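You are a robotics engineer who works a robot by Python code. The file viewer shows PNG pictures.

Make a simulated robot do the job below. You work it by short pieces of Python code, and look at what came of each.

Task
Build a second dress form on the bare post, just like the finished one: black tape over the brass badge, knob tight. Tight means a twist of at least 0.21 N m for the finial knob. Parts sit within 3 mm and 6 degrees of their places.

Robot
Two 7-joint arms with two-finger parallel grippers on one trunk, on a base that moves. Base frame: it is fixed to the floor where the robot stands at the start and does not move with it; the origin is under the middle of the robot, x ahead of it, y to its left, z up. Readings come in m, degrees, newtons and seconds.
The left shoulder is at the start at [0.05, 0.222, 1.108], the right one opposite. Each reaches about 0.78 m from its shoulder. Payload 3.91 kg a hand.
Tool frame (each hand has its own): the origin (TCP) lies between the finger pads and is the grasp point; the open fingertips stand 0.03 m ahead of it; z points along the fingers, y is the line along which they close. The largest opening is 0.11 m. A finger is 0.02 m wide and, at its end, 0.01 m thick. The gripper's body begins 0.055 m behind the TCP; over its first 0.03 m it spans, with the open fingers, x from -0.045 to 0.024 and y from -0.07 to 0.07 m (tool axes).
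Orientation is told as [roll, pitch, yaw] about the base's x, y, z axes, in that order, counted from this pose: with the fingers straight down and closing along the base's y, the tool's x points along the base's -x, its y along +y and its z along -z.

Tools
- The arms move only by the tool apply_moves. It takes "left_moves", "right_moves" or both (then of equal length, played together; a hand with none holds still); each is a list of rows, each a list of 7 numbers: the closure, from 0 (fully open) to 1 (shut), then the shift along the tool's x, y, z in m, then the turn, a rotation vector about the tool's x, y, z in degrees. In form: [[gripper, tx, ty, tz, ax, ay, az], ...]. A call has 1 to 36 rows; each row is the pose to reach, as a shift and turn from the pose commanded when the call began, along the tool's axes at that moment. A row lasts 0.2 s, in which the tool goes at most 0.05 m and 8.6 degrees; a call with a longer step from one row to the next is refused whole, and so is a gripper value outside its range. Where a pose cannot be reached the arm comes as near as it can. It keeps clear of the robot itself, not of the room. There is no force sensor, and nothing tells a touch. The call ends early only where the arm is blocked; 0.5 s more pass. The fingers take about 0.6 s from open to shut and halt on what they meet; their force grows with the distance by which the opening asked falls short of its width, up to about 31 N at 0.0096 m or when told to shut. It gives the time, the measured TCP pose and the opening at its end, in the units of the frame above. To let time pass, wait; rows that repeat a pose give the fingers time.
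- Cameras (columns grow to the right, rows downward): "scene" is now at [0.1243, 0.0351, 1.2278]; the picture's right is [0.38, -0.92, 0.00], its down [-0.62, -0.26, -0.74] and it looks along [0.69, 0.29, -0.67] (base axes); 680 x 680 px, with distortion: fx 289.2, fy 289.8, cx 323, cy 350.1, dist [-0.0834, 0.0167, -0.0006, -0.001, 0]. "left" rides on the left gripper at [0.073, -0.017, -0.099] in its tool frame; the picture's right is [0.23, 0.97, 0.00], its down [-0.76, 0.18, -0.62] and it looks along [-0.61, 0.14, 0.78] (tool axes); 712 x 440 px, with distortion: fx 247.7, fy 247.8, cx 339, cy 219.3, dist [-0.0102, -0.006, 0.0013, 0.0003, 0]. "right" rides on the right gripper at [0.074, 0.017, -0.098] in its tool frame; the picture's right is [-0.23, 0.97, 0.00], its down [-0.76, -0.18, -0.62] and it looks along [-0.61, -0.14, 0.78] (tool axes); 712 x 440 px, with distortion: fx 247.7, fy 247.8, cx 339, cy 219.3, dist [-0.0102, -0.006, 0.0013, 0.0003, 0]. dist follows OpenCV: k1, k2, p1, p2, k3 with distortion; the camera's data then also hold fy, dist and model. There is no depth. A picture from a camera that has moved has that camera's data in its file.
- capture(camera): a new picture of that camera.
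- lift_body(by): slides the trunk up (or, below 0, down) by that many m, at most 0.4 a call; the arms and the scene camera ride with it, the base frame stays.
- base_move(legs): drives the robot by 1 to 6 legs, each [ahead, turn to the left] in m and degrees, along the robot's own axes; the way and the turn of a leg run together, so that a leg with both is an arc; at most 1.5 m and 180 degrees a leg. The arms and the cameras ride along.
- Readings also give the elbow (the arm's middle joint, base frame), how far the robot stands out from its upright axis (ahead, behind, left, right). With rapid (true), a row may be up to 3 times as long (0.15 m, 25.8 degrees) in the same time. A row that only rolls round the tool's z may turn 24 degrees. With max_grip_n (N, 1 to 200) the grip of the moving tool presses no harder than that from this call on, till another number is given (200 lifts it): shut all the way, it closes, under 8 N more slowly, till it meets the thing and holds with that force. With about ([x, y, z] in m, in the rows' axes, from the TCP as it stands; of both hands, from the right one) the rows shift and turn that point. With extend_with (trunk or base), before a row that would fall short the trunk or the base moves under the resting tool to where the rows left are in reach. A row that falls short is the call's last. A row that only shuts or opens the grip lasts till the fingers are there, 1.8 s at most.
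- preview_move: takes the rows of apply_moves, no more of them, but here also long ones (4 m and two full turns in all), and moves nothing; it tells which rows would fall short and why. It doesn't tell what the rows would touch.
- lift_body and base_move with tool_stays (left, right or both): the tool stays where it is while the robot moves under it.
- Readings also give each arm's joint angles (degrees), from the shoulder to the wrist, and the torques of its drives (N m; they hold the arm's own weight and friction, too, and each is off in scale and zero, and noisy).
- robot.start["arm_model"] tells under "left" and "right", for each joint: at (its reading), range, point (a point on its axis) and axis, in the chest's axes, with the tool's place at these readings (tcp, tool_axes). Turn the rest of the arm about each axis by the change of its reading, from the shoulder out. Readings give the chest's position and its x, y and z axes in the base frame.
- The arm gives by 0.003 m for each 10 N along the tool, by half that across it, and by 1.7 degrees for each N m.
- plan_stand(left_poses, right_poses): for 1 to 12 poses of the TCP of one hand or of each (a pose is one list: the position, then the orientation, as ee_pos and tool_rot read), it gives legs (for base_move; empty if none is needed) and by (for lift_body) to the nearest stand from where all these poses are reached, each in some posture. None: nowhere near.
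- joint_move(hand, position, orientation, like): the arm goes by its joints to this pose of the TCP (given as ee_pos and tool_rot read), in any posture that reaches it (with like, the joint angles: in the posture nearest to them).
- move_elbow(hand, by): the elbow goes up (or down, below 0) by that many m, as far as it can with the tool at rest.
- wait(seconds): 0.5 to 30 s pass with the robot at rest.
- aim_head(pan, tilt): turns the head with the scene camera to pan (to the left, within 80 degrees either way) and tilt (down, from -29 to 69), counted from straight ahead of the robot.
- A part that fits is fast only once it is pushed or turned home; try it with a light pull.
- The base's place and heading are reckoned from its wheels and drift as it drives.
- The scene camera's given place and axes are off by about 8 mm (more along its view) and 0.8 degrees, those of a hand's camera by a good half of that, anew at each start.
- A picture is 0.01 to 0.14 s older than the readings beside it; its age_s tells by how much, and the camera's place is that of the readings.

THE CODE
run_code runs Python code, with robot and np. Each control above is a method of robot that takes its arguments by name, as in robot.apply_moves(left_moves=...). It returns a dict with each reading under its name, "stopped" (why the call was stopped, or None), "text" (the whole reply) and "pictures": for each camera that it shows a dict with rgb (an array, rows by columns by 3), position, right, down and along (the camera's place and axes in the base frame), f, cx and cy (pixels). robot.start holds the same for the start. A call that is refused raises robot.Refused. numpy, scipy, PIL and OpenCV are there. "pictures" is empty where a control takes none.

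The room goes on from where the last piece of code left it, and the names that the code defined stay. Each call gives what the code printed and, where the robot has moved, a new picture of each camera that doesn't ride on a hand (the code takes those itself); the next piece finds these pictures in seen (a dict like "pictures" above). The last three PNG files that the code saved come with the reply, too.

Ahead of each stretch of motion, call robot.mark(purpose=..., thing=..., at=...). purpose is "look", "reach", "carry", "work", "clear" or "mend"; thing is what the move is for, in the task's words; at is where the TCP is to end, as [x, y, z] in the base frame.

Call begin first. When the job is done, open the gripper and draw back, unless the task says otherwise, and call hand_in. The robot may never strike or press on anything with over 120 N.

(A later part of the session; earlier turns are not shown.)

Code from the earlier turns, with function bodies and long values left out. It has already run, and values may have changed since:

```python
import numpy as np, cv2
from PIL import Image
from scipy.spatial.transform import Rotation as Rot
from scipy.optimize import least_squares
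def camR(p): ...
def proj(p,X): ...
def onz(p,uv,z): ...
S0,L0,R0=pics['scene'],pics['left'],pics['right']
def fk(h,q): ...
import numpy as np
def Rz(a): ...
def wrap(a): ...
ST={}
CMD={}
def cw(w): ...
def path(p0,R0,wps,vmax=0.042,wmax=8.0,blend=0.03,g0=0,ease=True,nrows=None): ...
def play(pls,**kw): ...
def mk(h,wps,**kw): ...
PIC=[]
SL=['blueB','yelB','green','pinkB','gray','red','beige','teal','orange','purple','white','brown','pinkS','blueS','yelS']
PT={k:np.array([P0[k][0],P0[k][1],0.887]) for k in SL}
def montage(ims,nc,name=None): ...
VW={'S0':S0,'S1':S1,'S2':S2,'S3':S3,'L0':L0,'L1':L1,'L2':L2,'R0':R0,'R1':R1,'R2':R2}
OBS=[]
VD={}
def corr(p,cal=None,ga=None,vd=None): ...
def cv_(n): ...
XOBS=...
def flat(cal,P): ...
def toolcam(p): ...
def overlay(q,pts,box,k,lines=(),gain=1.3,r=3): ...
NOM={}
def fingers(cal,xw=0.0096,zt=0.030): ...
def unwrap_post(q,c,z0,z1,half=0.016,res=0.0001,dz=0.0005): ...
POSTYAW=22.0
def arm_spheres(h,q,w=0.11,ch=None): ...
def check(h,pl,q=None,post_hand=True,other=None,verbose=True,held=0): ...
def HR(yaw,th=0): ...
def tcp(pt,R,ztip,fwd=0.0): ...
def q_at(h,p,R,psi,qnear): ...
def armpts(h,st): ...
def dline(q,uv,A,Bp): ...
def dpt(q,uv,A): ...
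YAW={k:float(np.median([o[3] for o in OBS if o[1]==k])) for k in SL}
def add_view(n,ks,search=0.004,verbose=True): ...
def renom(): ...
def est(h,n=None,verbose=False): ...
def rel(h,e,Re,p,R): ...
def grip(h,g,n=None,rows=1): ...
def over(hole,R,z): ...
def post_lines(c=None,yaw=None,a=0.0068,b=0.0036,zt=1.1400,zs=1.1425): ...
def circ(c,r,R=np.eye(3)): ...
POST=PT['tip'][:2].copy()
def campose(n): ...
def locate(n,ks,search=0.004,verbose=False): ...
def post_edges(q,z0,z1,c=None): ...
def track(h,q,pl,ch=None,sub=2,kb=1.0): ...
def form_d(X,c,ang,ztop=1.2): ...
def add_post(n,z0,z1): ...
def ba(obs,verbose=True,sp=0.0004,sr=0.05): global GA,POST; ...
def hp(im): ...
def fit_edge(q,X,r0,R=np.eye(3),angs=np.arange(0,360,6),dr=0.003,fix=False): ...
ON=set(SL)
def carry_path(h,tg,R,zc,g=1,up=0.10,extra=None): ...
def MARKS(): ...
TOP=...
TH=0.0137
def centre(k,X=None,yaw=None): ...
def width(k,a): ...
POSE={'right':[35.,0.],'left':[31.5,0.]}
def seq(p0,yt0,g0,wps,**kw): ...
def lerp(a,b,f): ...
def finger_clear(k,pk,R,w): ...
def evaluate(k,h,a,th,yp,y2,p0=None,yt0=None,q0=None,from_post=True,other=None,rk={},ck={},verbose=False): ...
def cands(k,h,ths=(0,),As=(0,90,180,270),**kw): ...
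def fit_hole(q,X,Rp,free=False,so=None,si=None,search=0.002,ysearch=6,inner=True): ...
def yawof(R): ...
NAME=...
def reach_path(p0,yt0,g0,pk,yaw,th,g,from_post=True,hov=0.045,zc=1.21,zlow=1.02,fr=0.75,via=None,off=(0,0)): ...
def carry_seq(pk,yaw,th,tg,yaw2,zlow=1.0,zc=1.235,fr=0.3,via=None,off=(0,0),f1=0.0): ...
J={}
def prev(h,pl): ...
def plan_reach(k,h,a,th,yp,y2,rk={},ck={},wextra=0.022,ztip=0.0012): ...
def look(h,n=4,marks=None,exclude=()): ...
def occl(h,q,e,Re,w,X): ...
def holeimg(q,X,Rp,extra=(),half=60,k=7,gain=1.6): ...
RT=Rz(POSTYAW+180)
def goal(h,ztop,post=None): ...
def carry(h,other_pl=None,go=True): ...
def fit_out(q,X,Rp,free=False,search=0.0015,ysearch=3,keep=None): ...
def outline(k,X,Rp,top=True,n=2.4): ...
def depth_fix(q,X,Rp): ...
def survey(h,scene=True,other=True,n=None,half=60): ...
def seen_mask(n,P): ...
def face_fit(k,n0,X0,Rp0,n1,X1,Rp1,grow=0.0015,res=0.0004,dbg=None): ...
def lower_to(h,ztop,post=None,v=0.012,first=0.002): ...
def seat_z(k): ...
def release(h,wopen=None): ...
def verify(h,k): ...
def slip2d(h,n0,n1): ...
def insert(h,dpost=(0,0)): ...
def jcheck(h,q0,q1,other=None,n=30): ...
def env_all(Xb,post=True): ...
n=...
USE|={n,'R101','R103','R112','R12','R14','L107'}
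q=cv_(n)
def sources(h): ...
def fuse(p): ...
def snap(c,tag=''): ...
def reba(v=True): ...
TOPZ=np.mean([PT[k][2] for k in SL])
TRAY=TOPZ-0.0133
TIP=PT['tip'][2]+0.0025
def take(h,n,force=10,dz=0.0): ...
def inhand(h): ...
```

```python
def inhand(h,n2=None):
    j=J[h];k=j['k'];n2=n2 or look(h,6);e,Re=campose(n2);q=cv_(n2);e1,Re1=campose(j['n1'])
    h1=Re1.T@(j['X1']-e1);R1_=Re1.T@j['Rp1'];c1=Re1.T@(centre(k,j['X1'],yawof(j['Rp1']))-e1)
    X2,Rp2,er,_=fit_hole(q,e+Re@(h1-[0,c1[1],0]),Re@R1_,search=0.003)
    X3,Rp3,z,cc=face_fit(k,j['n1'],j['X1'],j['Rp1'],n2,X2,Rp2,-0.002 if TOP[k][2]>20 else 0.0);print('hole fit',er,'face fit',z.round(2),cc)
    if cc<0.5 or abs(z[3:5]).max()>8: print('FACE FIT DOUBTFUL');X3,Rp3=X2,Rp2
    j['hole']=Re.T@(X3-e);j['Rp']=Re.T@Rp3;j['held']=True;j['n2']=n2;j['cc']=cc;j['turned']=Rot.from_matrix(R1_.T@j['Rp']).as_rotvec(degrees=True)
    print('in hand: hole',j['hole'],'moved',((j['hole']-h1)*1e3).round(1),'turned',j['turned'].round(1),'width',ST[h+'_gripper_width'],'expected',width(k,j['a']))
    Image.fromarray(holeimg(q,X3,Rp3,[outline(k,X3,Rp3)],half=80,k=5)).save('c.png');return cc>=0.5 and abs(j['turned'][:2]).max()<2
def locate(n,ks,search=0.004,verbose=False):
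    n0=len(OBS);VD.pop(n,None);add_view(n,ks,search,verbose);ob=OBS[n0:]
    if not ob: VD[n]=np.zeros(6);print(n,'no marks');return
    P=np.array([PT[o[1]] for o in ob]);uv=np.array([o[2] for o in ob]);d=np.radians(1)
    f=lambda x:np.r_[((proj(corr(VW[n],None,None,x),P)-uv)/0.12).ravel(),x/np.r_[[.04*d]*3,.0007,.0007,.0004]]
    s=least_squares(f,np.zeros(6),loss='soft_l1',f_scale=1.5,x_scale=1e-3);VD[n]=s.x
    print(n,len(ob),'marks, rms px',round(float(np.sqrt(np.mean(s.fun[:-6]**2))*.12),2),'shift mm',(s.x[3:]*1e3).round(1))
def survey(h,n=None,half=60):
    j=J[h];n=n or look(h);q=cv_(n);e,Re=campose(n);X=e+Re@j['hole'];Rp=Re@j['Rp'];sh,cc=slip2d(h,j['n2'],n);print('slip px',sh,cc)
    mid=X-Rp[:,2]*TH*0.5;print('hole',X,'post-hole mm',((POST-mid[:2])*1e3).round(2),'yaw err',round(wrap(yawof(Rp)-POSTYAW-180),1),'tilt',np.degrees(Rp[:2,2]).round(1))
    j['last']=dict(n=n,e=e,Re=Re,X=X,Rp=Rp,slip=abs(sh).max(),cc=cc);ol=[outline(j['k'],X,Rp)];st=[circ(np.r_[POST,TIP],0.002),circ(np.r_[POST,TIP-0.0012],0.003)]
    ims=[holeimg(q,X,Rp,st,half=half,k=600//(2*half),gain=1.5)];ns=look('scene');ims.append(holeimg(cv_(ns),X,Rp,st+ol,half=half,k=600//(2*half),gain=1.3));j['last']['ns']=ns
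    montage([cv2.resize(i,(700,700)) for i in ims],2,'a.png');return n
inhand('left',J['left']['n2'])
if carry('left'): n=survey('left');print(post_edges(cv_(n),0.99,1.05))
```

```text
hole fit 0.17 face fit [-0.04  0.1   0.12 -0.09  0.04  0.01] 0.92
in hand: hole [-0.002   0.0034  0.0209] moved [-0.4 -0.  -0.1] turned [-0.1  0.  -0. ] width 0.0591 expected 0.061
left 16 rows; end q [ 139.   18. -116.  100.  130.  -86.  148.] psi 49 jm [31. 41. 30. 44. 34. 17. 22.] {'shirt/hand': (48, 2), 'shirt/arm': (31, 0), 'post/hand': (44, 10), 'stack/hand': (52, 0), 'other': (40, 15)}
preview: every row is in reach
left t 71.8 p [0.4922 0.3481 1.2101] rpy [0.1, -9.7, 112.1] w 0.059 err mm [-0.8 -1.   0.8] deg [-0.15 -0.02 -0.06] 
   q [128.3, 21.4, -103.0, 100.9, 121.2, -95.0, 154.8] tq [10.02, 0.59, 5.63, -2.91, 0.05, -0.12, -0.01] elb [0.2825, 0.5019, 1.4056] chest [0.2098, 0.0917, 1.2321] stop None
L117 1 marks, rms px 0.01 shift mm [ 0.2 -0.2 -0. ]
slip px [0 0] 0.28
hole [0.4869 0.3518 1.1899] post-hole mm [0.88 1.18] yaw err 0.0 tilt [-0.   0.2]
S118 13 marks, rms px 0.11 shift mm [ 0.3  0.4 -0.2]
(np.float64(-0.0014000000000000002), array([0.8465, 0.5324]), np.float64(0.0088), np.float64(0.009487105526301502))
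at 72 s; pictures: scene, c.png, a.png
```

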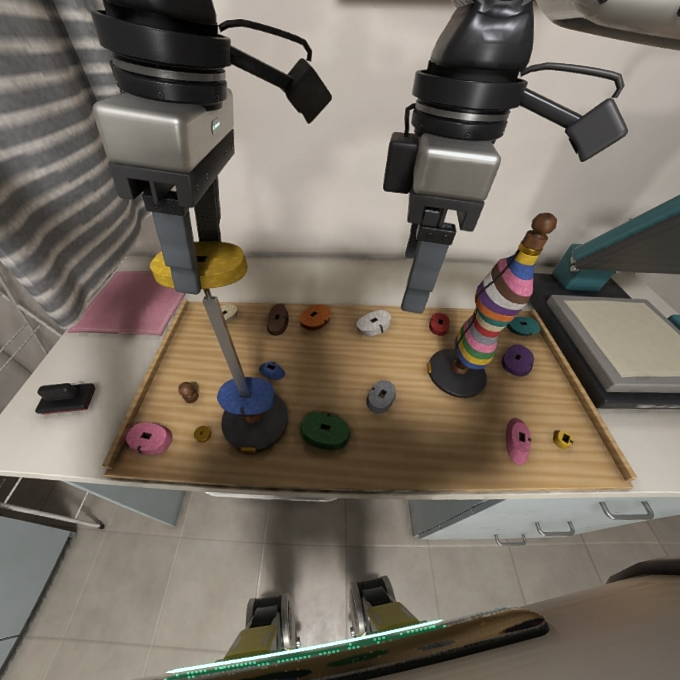

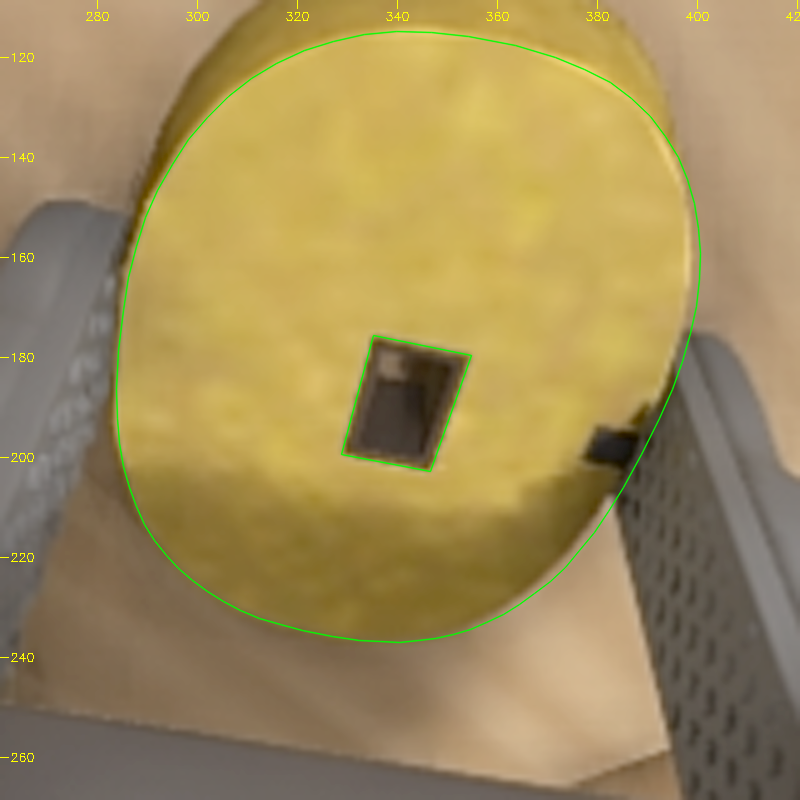

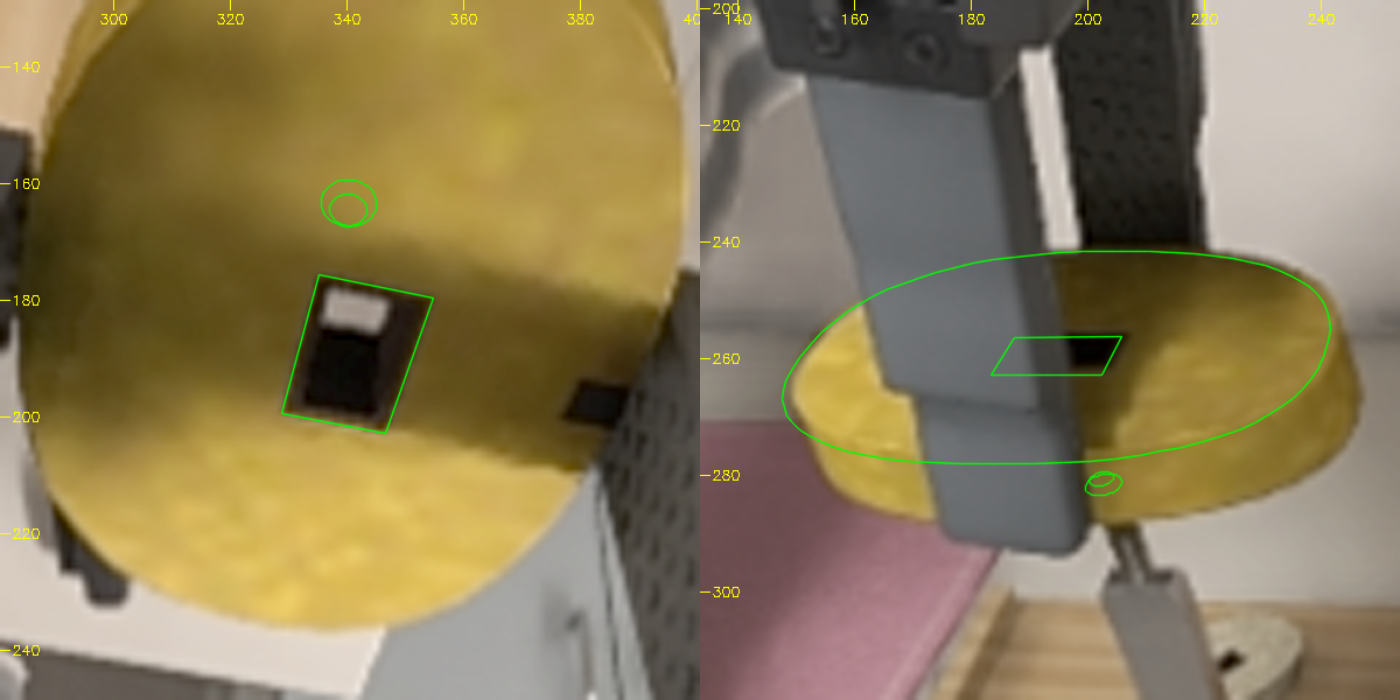

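```python
lower_to('left',1.1605,POST+np.array([-0.0003,0.0003]))
n=survey('left',half=25)
Image.fromarray(VW[n]['rgb']).save('b.png')
```

```text
correction mm [  0.6   1.4 -29.4] deg [ 0.2  0.  -0. ]
left t 73.2 p [0.493  0.3509 1.1807] rpy [0.2, -10.2, 112.2] w 0.0589 err mm [-0.6  0.5  0.8] deg [0.1  0.22 0.09] 
   q [125.7, 21.5, -104.8, 103.7, 118.3, -92.1, 156.5] tq [9.66, 1.39, 5.19, -2.92, -0.56, 0.21, 0.01] elb [0.2861, 0.5085, 1.3948] chest [0.2094, 0.0915, 1.2321] stop None
L119 1 marks, rms px 0.02 shift mm [ 0.2 -0.8 -0.1]
slip px [-1  4] 0.24
hole [0.4872 0.3534 1.1604] post-hole mm [ 0.62 -0.5 ] yaw err 0.0 tilt [ 0.3 -0.3]
S120 13 marks, rms px 0.1 shift mm [ 0.2  0.4 -0.1]
at 73 s; pictures: scene, a.png, b.png
```

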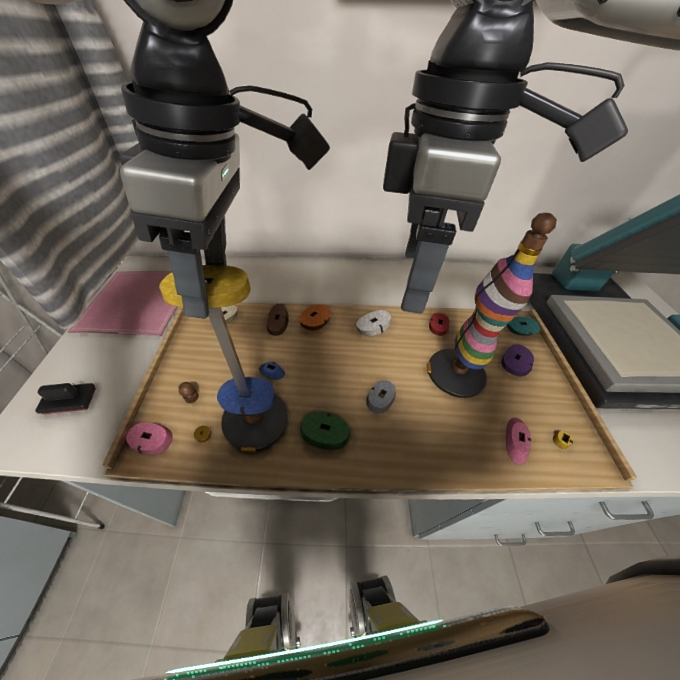

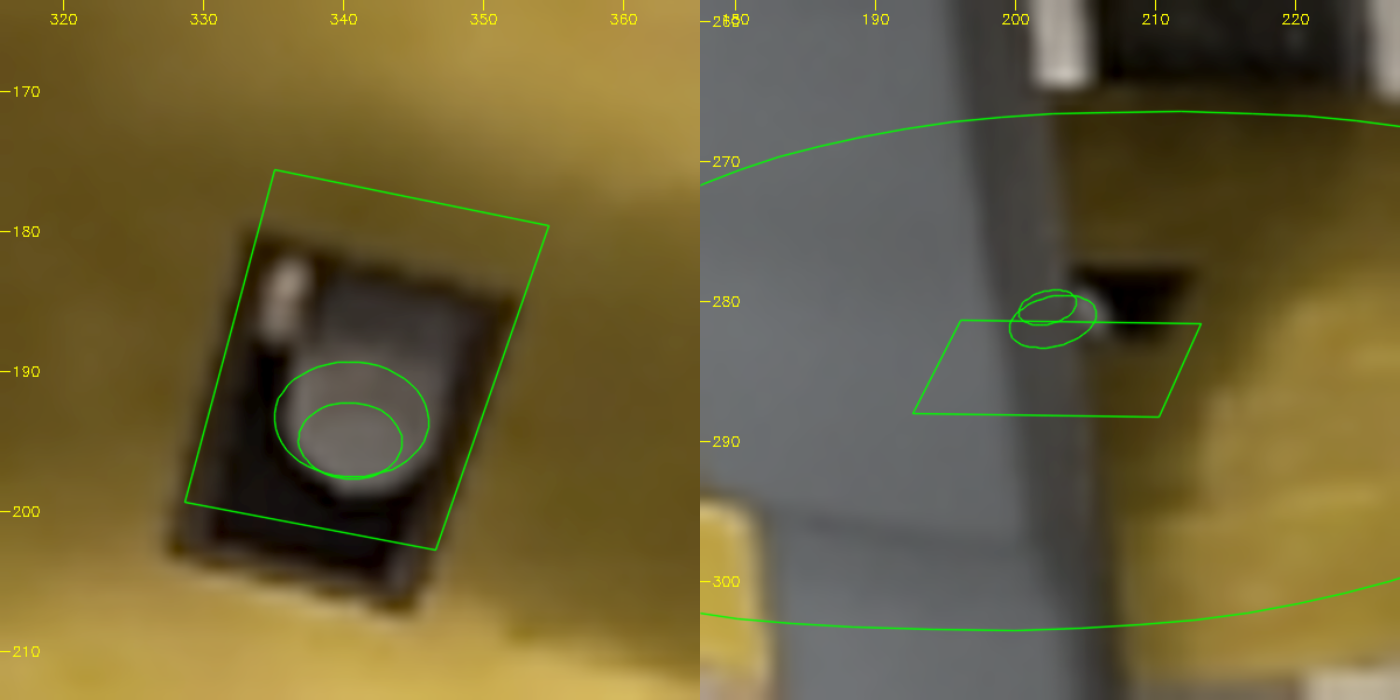

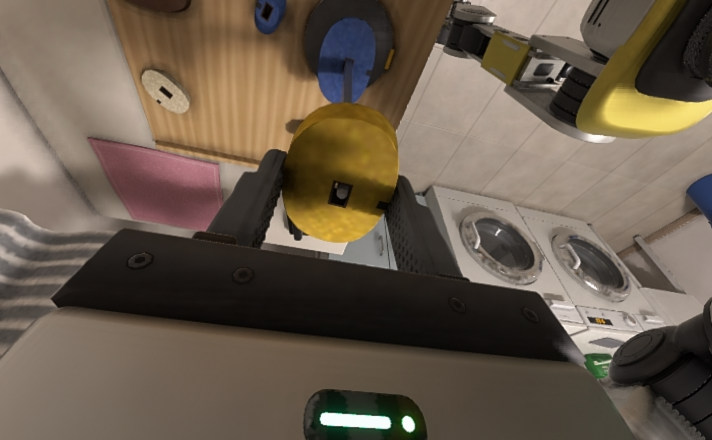

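```python
j=J['left'];e,Re=campose(n);q=cv_(n)
Xg=e+Re@j['hole']+[0,0,0.004];X2,Rp2,er,sc=fit_out(q,Xg,Re@j['Rp'],search=0.003);print(X2,er)
e1,Re1=campose('L117');X3,Rp3,z,cc=face_fit('yelB','L117',e1+Re1@j['hole'],Re1@j['Rp'],n,X2,Rp2,-0.002,dbg='b.png');print(X3,z.round(2),cc,'tilt',np.degrees(Rp3[:2,2]),'yaw',yawof(Rp3),Re.T@(X3-e))
X4,Rp4,z,cc=face_fit('yelB',j['n1'],j['X1'],j['Rp1'],n,X2,Rp2,-0.002);print(X4,z.round(2),cc,'tilt',np.degrees(Rp4[:2,2]),'yaw',yawof(Rp4),Re.T@(X4-e))
print('stud',onz(q,(341.4,194.2),TIP-0.0012),POST)
print(post_edges(q,0.97,1.01),post_edges(cv_('L117'),0.97,1.03))
qs=cv_(j['last']['ns']);Image.fromarray(overlay(qs,[],(150,245,270,345),8,[outline('yelB',X3,Rp3),outline('yelB',X3,Rp3,False)]+post_lines())).save('a.png')
Image.fromarray(overlay(q,[],(230,0,410,130),6,post_lines()+[outline('blueB',np.r_[POST,seat_z('blueB')],RT),circ(PT['blueS'],0.004)])).save('c.png')
```

```text
[0.488  0.3537 1.1644] 0.23
[0.4879 0.3539 1.1641] [ 0.05 -0.23 -0.26 -0.54 -4.68 -0.04] 0.88 tilt [4.8521 1.0064] yaw -157.8823254716674 [-0.0029  0.0026  0.0172]
[0.4878 0.3541 1.164 ] [ 0.06 -0.48 -0.46 -0.23 -5.1   0.1 ] 0.84 tilt [5.1192 1.4558] yaw -157.75737138650047 [-0.0031  0.0026  0.0175]
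stud [[0.4872 0.3531 1.1642]] [0.4878 0.3529]
(np.float64(-0.0009499999999999999), array([0.8388, 0.5444]), np.float64(0.0087), np.float64(0.009659768790926178)) (np.float64(-0.00135), array([0.8465, 0.5324]), np.float64(0.0087), np.float64(0.009487105526301502))
at 73 s; pictures: b.png, a.png, c.png
```

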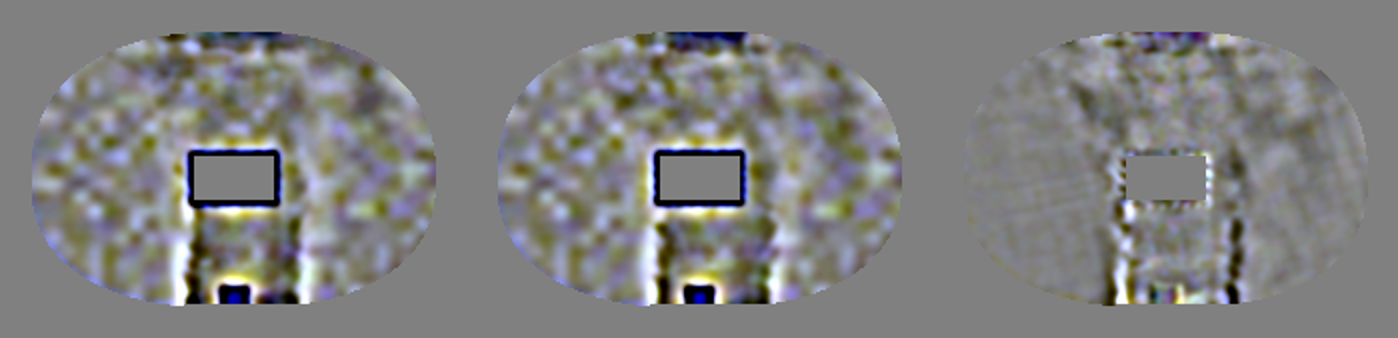

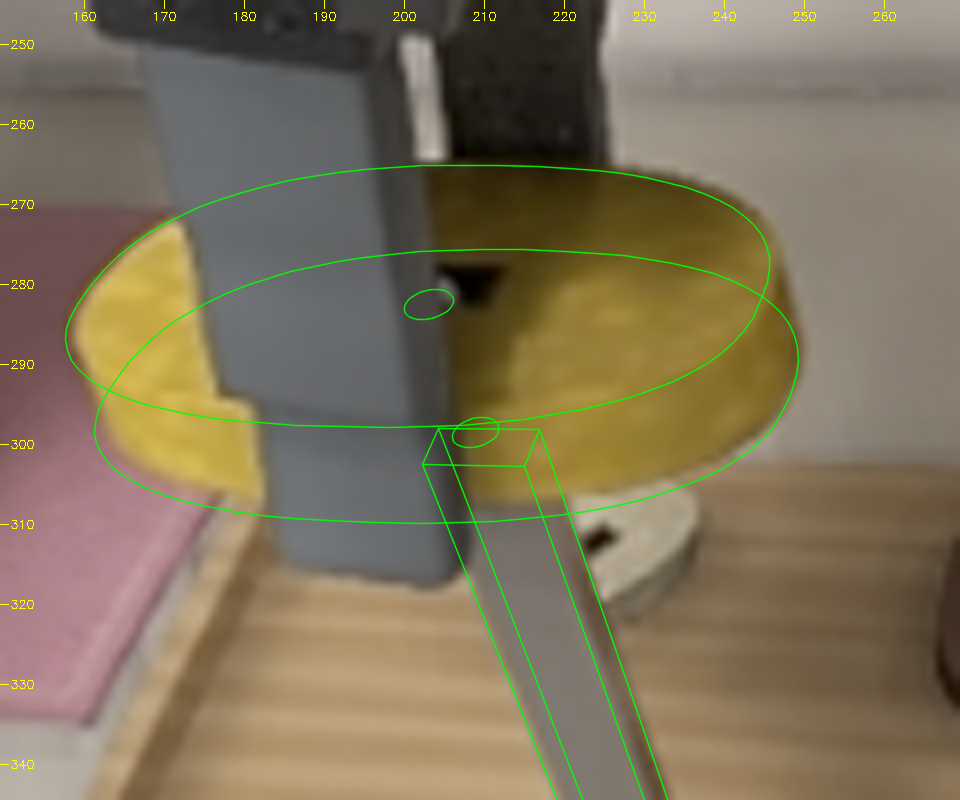

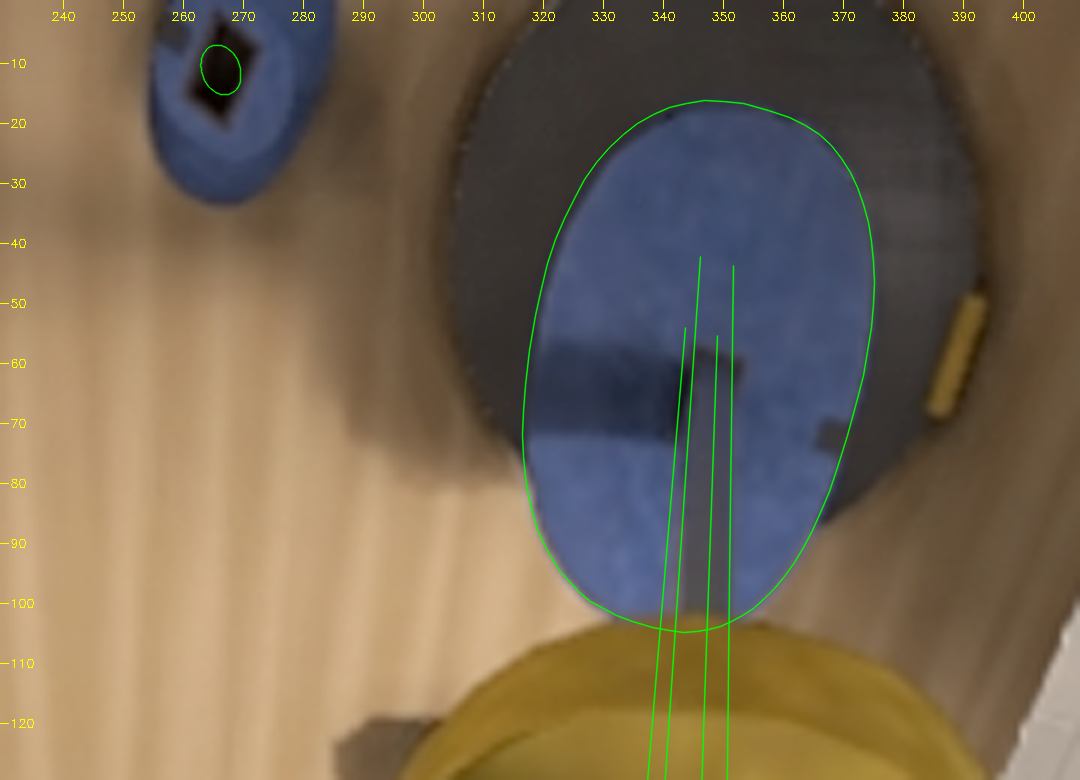

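```python
for nn in ['S3','S113','S118','S120']:
    print(nn,[np.round(np.array(post_edges(cv_(nn),*z),dtype=object)[[0,2]].astype(float)*1e3,2) for z in[(1.085,1.115),(1.03,1.07),(0.975,1.01)]],VD[nn][3:]*1e3)
for nn in ['L117','L119']: print(nn,[np.round(np.array(post_edges(cv_(nn),*z),dtype=object)[[0,2]].astype(float)*1e3,2) for z in[(1.02,1.05),(0.99,1.02),(0.965,0.99)]],VD[nn][3:]*1e3)
ims=[]
for nn in['S118','S120']: im,_=unwrap_post(cv_(nn),POST,0.93,1.18,0.014,0.0001,0.0003);im=np.ascontiguousarray(im);cv2.line(im,(63,0),(63,900),(0,255,0),1);cv2.line(im,(217,0),(217,900),(0,255,0),1);ims.append(im)
for nn in['L117','L119']: im,_=unwrap_post(cv_(nn),POST,0.93,1.18,0.014,0.0001,0.0003);im=np.ascontiguousarray(im);cv2.line(im,(93,0),(93,900),(0,255,0),1);cv2.line(im,(187,0),(187,900),(0,255,0),1);ims.append(im)
montage(ims,4,'a.png');
```

```text
S3 [array([ 0.2, 15.6]), array([ 0.05, 15.5 ]), array([ 0.05, 15.5 ])] [ 0.1018  0.5793 -0.0772]
S113 [array([ 0.3, 15.6]), array([ 0.1, 15.6]), array([-0.6, 14.6])] [ 0.049   0.3082 -0.2018]
S118 [array([ 0.35, 15.5 ]), array([ 0.3, 15.4]), array([-1.1, 13.2])] [ 0.2643  0.4457 -0.203 ]
S120 [array([ 0.45, 15.3 ]), array([ 0.4, 15.4]), array([ 0.2, 15.8])] [ 0.2283  0.365  -0.1437]
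L117 [array([-1.3,  9.2]), array([-1.4,  8.8]), array([-1.15,  8.5 ])] [ 0.1801 -0.1632 -0.0156]
L119 [array([-1.5,  7.8]), array([-1.4,  8. ]), array([-0.82,  8.85])] [ 0.185  -0.8132 -0.1351]
at 73 s; pictures: a.png
```

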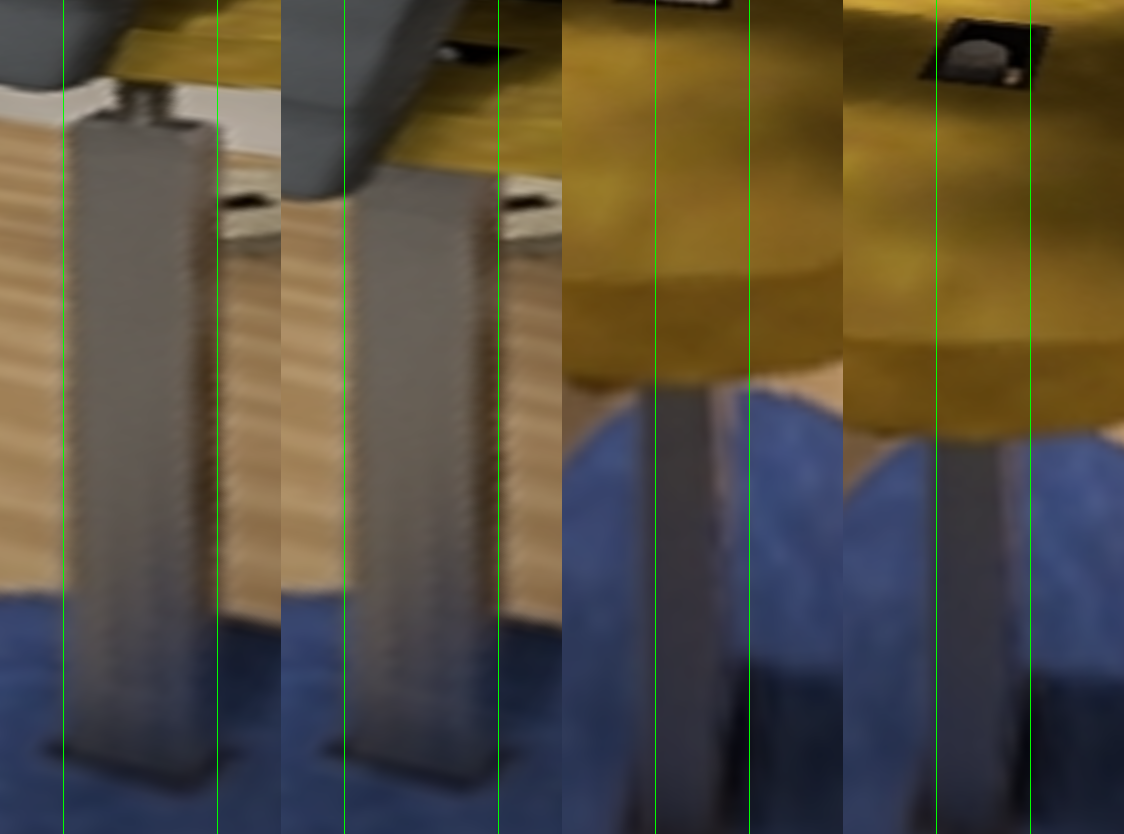

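```python
j['hole']=Re.T@(X3-e);j['Rp']=Re.T@Rp3;j['n2']=n;j['last'].update(X=X3,Rp=Rp3)
tg,R=goal('left',1.162,np.array([0.4869,0.3530]));pc,Rc=rel('left',e,Re,tg,R);print((pc-CMD['left'][0])*1e3,Rot.from_matrix(Rc@CMD['left'][1].T).as_rotvec(degrees=True))
robot.mark(purpose="mend",thing=NAME['yelB']+', levelled over the post',at=pc.tolist())
play({'left':path(*CMD['left'],[(pc,Rc,1)],g0=1,nrows=3)})
n=survey('left',half=25)
e,Re=campose(n);X3,Rp3,z,cc=face_fit('yelB','L119',*( lambda E:(E[0]+E[1]@j['hole'],E[1]@j['Rp']))(campose('L119')),n,e+Re@j['hole'],Re@j['Rp'],-0.002);print(z.round(2),cc)
```

```text
[-2.4146 -1.193  -1.8937] [ 1.0043 -4.8589 -0.0795]
left t 74.2 p [0.4913 0.349  1.179 ] rpy [-5.0, -9.1, 113.1] w 0.0589 err mm [ 0.1 -0.3  1. ] deg [ 0.05 -0.08  0.2 ] 
   q [127.7, 23.1, -105.6, 108.3, 115.2, -87.6, 159.7] tq [9.71, 0.72, 5.51, -2.97, -0.43, 0.34, -0.02] elb [0.2799, 0.5108, 1.4023] chest [0.2094, 0.0917, 1.2322] stop None
L121 2 marks, rms px 0.15 shift mm [ 0.2 -0.9 -0.6]
slip px [0 0] 0.84
hole [0.4877 0.3524 1.1613] post-hole mm [0.06 0.54] yaw err 0.2 tilt [-0.4  0. ]
S122 13 marks, rms px 0.09 shift mm [ 0.4  0.3 -0.3]
[ 0.03 -0.03 -0.08 -0.13 -0.05 -0.05] 0.96
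at 74 s; pictures: scene, a.png
```

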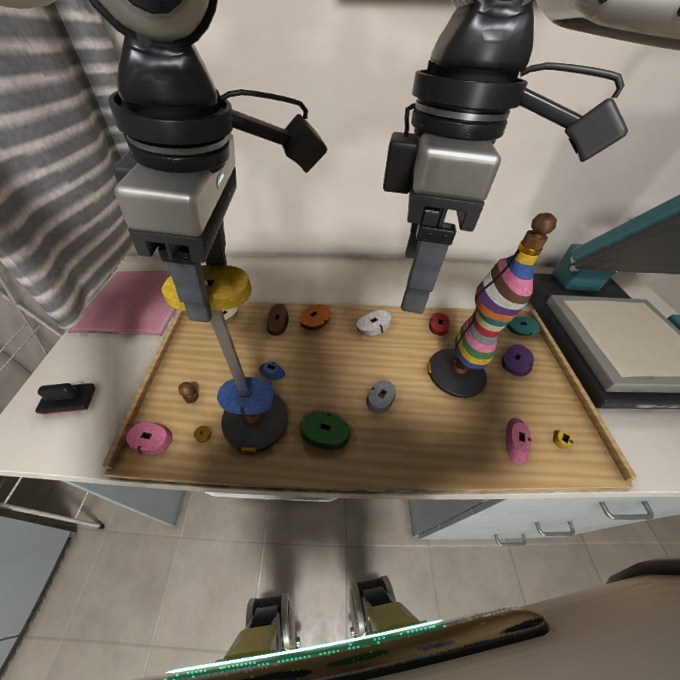

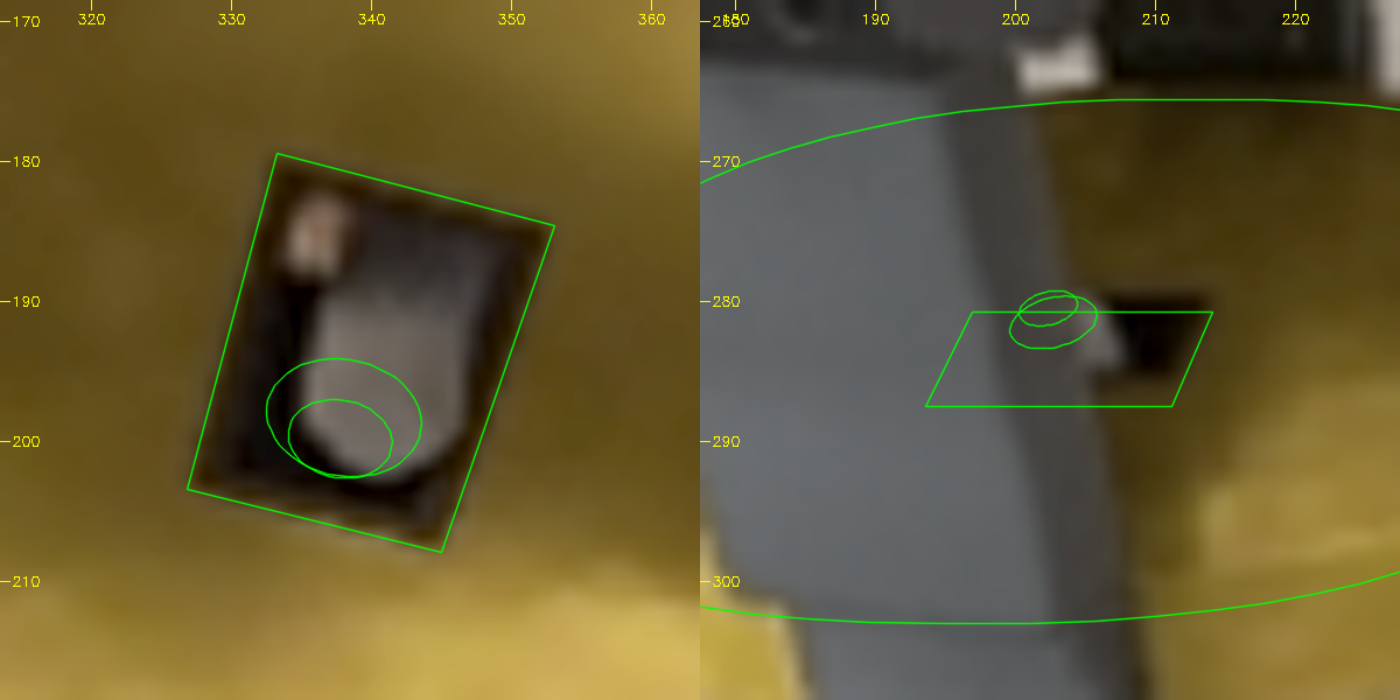

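```python
PT['stud']=np.r_[POST,TIP-0.0012]
XOBS+=[('L119','stud',np.array([341.4,194.2]),0),('L121','stud',np.array([340.9,198.5]),0),('R108','stud',np.array([341.6,185.5]),0),('R14','stud',np.array([335.1,186.0]),0)]
def ex(cal,P): return np.r_[flat(cal,P),fingers(cal)/0.8,(P['stud'][:2]-P['tip'][:2])/0.00005,(P['stud'][2]-P['tip'][2]-0.0013)/0.0007]
for nn in['L117','L119','L121']: add_view(nn,[k for k in['blueS'] if not any(o[0]==nn and o[1]==k for o in OBS)])
USE|={'L115','L117','L119','L121','R108'};reba();print(PT['stud'],{k:(VD[k][3:]*1e3).round(1) for k in USE if k[0]=='L'},{k:np.degrees(VD[k][:3]).round(2) for k in USE if k[0]=='L'})
e,Re=campose(n);q=cv_(n);print(onz(q,(340.9,198.5),PT['stud'][2]),e+Re@j['hole'])
```

```text
L117 blueS [-0.5 -0.1  0. ] -1.9 [0.0096 0.0165] 70 0.04
L119 blueS [-0.2  0.1  0. ] -1.6 [0.0096 0.0165] 72 0.06
scene rot [-0.16  0.35 -0.22] t mm [-7.1 -1.3  5.7]
left rot [ 0.19 -0.25  0.15] t mm [2.2 3.5 4.6]
right rot [-0.29 -0.03  0.02] t mm [ 2.6  5.6 -1. ]
{'L0': 0.09, 'L1': 0.08, 'L107': 0.04, 'L114': 0.04, 'L115': 0.03, 'L117': 0.06, 'L119': 0.06, 'L121': 0.18, 'L2': 0.11, 'L3': 0.04, 'R0': 0.06, 'R1': 0.07, 'R101': 0.02, 'R103': 0.02, 'R108': 0.04, 'R11': 0.11, 'R112': 0.03, 'R12': 0.06, 'R14': 0.06, 'R2': 0.09, 'R3': 0.07, 'R4': 0.07, 'R6': 0.06, 'R7': 0.1, 'S0': 0.07, 'S1': 0.08, 'S2': 0.04, 'S3': 0.08} tip [0.4874 0.3529 1.1633] top 0.88421095807138 fing [ 0.3  0.5  0.5  1.  -1.1 -1.  -1.   0.9  1.2 -0.1  1.1  0.2 -1.1  0.4 -0.9  0.4]
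[0.4873 0.3528 1.1646] {'L2': array([0.2, 1.1, 0.1]), 'L115': array([-0.1, -0.5, -0.4]), 'L114': array([-0.7, -1. ,  0. ]), 'L3': array([-0.1,  0.1, -0. ]), 'L0': array([ 0.2, -0.2,  0. ]), 'L107': array([ 0. ,  0.3, -0. ]), 'L121': array([ 0.5,  0.3, -0.3]), 'L117': array([0.2, 0.3, 0.1]), 'L1': array([-0.1,  0.3,  0.5]), 'L119': array([-0.1, -0.5, -0. ])} {'L2': array([-0.04, -0.02, -0.01]), 'L115': array([-0.01,  0.  , -0.  ]), 'L114': array([-0.02,  0.01, -0.01]), 'L3': array([ 0.  , -0.  ,  0.02]), 'L0': array([-0.  , -0.02, -0.01]), 'L107': array([0.02, 0.  , 0.01]), 'L121': array([-0.09,  0.06, -0.  ]), 'L117': array([ 0.02, -0.02,  0.01]), 'L1': array([ 0.01, -0.03,  0.  ]), 'L119': array([ 0.  , -0.02, -0.  ])}
[[0.4873 0.3528 1.1646]] [0.488  0.3536 1.1615]
at 74 s; pictures: none, as the robot has not moved
```

```python
TIP=PT['stud'][2]+0.0012
c0,Rc=CMD['left'];play({'left':[(c0+[-0.0012,-0.0009,-0.001],Rc,1)]})
n=survey('left',half=25)
```

```text
left t 74.6 p [0.4915 0.3483 1.178 ] rpy [-5.0, -9.2, 113.1] w 0.0589 err mm [ 1.5 -0.1  1. ] deg [ 0.14 -0.04  0.2 ] 
   q [127.7, 22.9, -105.7, 108.4, 115.2, -87.5, 159.8] tq [9.06, 0.13, 5.19, -2.56, -0.29, 0.21, 0.07] elb [0.2797, 0.5068, 1.4] chest [0.2097, 0.0917, 1.2322] stop None
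L123 2 marks, rms px 0.02 shift mm [ 0.1 -0.3 -0.1]
slip px [0 0] 0.82
hole [0.4879 0.3527 1.1608] post-hole mm [-0.58  0.21] yaw err 0.1 tilt [-0.3 -0.1]
S124 13 marks, rms px 0.07 shift mm [ 0.1  0.4 -0.4]
at 75 s; pictures: scene, a.png
```

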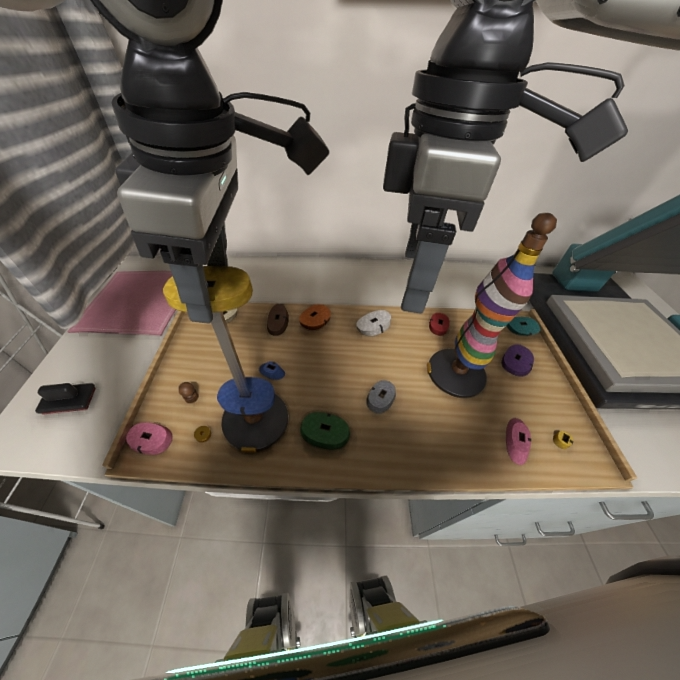

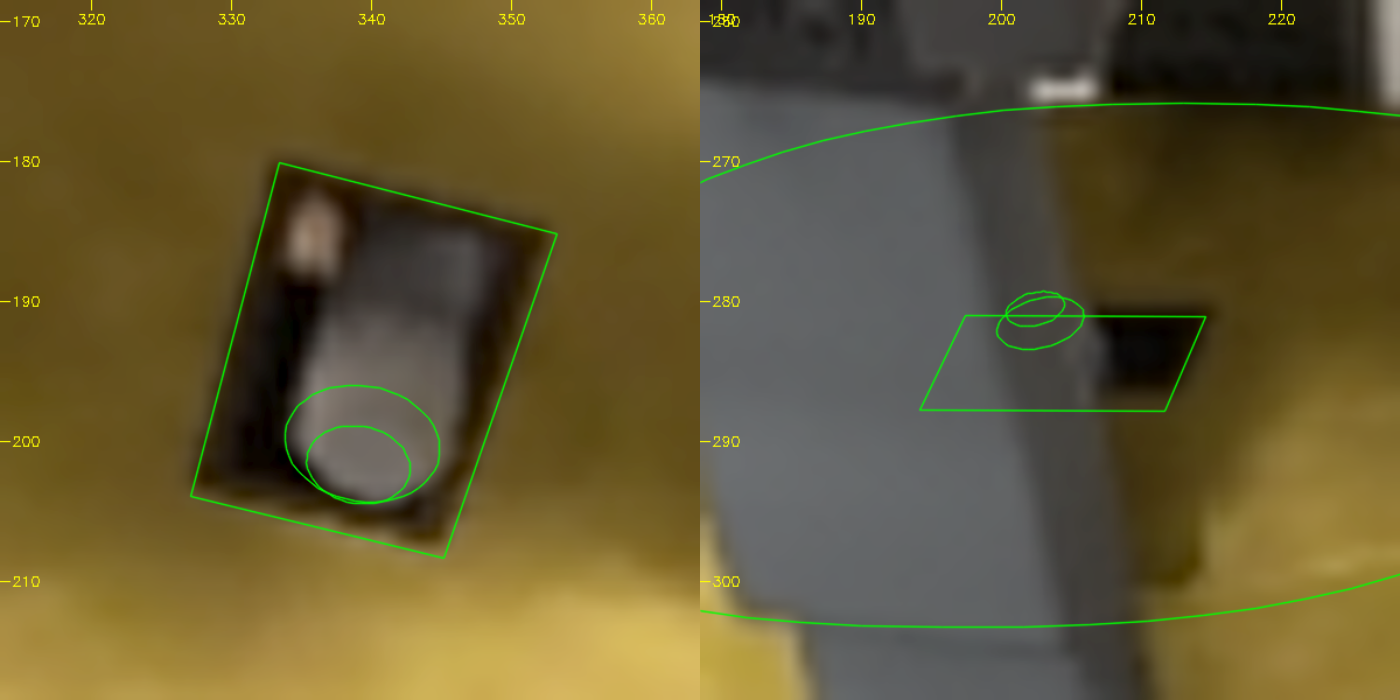

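```python
c0,Rc=CMD['left'];play({'left':[(c0+[-0.0003,0.0002,-0.0032],Rc,1)]})
n=survey('left',half=25)
```

```text
left t 75.1 p [0.4921 0.3476 1.1748] rpy [-5.0, -9.2, 113.1] w 0.059 err mm [ 2.4 -1.   1. ] deg [ 0.14 -0.04  0.2 ] 
   q [127.4, 22.9, -105.8, 108.6, 114.9, -87.2, 160.1] tq [9.27, 0.33, 5.36, -2.17, -0.09, 0.07, 0.05] elb [0.2781, 0.5114, 1.3978] chest [0.2098, 0.0917, 1.2322] stop None
L125 2 marks, rms px 0.03 shift mm [-0.3 -0.3 -0.1]
slip px [0 0] 0.81
hole [0.488  0.3521 1.1578] post-hole mm [-0.65  0.73] yaw err 0.1 tilt [-0.3 -0.1]
S126 12 marks, rms px 0.06 shift mm [ 0.2  0.3 -0.4]
at 75 s; pictures: scene, a.png
```

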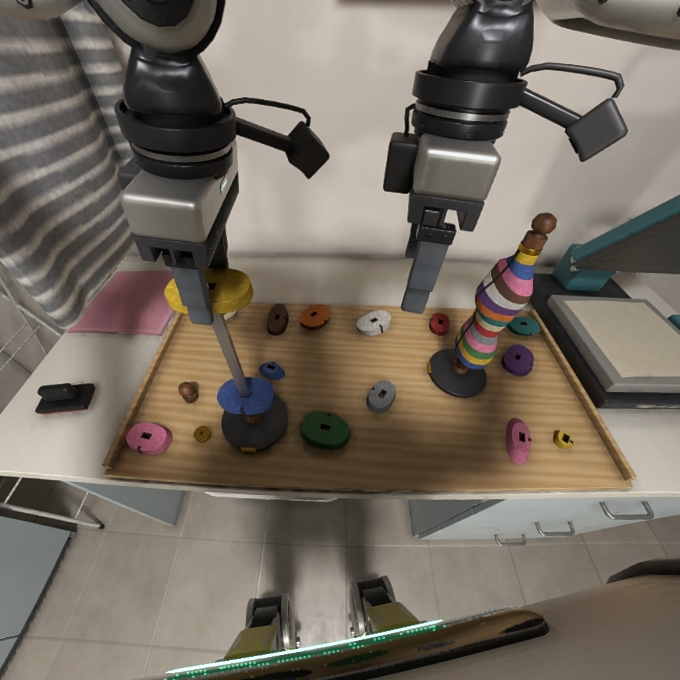

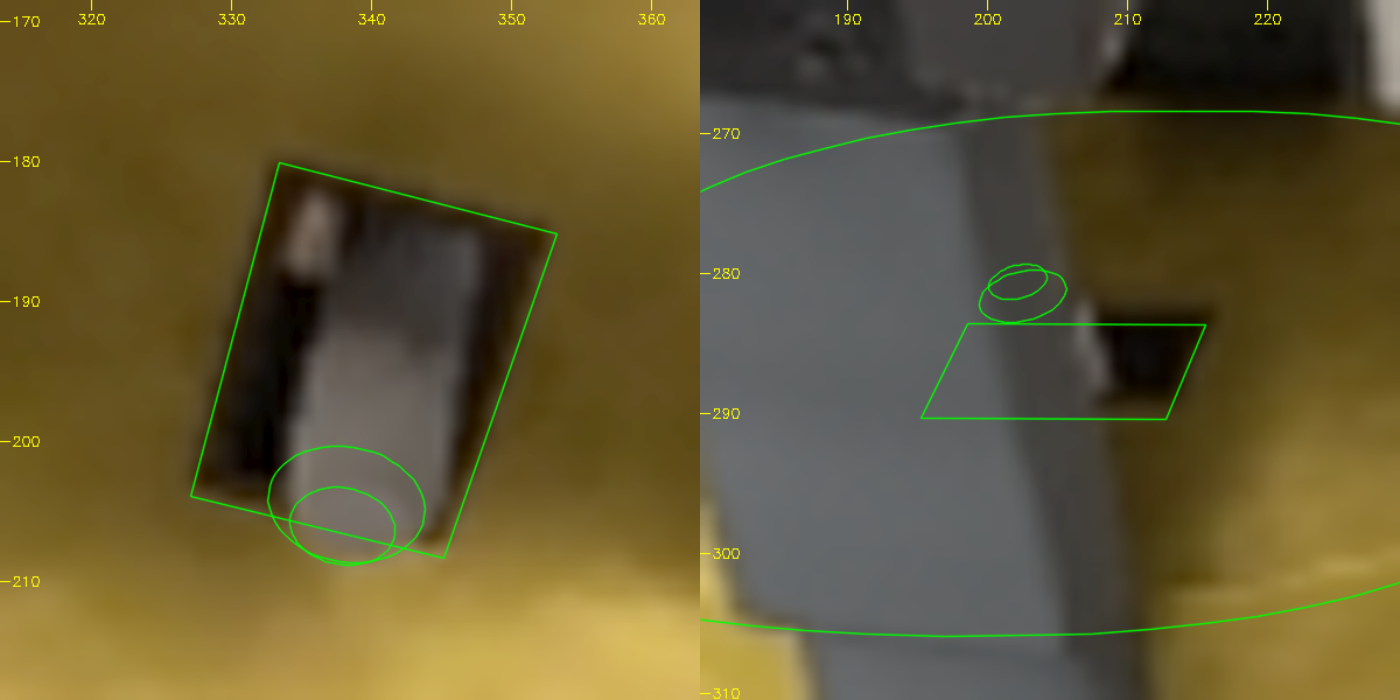

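```python
c0,Rc=CMD['left'];robot.mark(purpose="carry",thing=NAME['yelB']+' onto the post',at=[c0[0],c0[1],1.12])
play({'left':[(c0+[-0.0005,0.0004,-z],Rc,1) for z in(0.0,0.002,0.005,0.009)]},max_grip_n=22)
n0=n;n=look('left');print(slip2d('left',n0,n));e,Re=campose(n);X=e+Re@j['hole'];print(X)
Image.fromarray(holeimg(cv_(n),X,Re@j['Rp'],[outline('yelB',X,Re@j['Rp'])],half=75,k=6)).save('a.png')
```

```text
left t 76.1 p [0.4901 0.3485 1.1652] rpy [-5.0, -9.2, 113.1] w 0.0589 err mm [ 0.9 -0.5  0.4] deg [ 0.14 -0.04  0.2 ] 
   q [126.6, 23.2, -106.4, 109.9, 113.8, -86.1, 160.9] tq [9.45, 0.34, 5.21, -2.24, -0.08, 0.08, 0.05] elb [0.2801, 0.5089, 1.3943] chest [0.2098, 0.0917, 1.2322] stop None
L127 2 marks, rms px 0.01 shift mm [-0.2  0.   0. ]
(array([0, 0]), np.float64(0.93))
[0.4865 0.3531 1.1486]
at 76 s; pictures: scene, a.png
```

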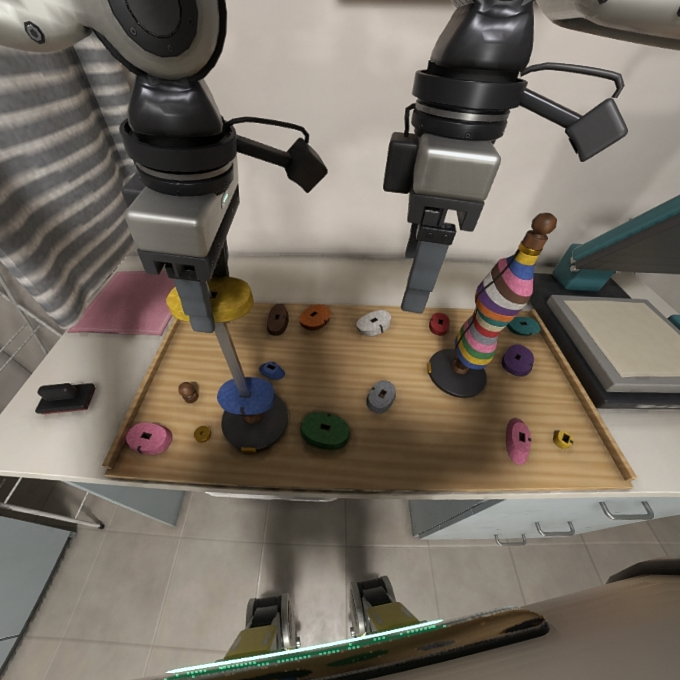

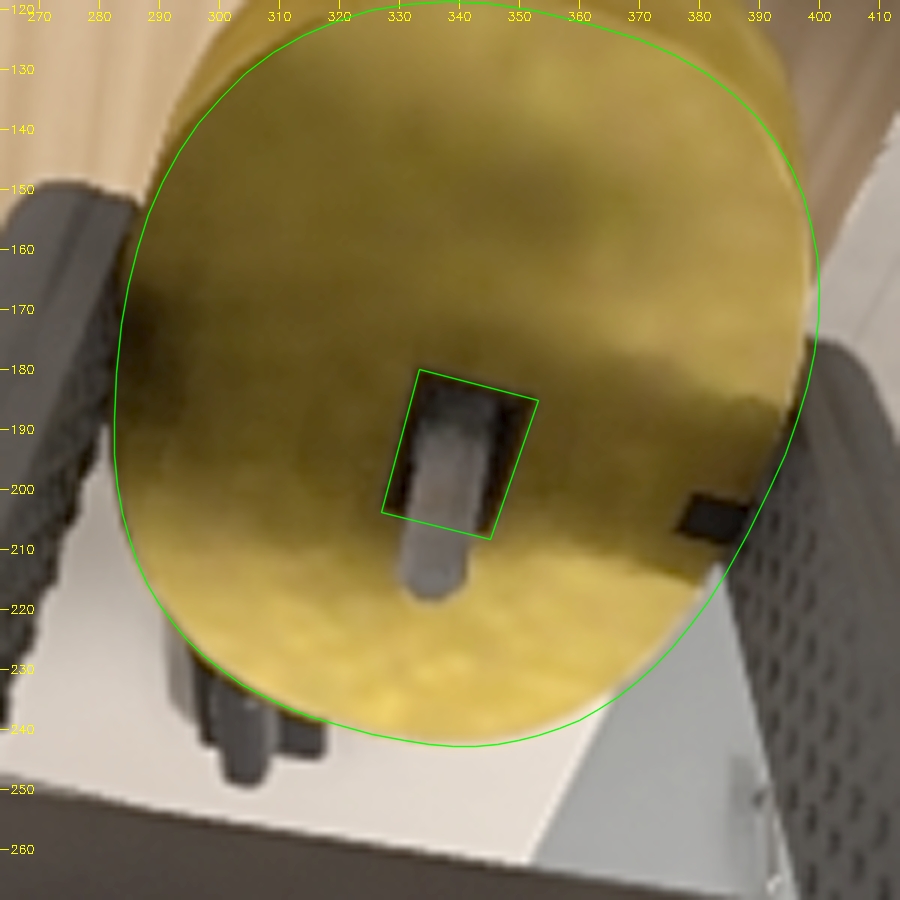

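```python
j['on']=dict(X=X,n=n);n=release('left')
```

```text
left t 77.5 p [0.4901 0.3493 1.1215] rpy [-5.1, -9.2, 113.0] w 0.0589 err mm [0.9 0.3 1.8] deg [ 0.18 -0.13  0.08] 
   q [122.4, 22.6, -109.5, 113.0, 108.3, -81.5, 164.3] tq [8.8, 0.51, 5.08, -0.93, 0.41, 0.12, 0.08] elb [0.291, 0.5175, 1.3783] chest [0.21, 0.0918, 1.2322] stop None
left t 78.1 p [0.4892 0.3473 1.1203] rpy [-5.1, -9.2, 113.0] w 0.0806 err mm [-0.  -1.7  0.6] deg [ 0.18 -0.13  0.08] 
   q [122.4, 22.6, -109.5, 113.3, 108.3, -81.4, 164.5] tq [9.97, 1.1, 5.35, -2.08, 0.0, -0.03, -0.02] elb [0.2943, 0.5161, 1.3786] chest [0.2098, 0.0917, 1.2322] stop None
L128 2 marks, rms px 0.03 shift mm [0.1 0.1 0. ]
S129 12 marks, rms px 0.08 shift mm [ 0.2  0.1 -0.3]
at 78 s; pictures: scene, a.png
```

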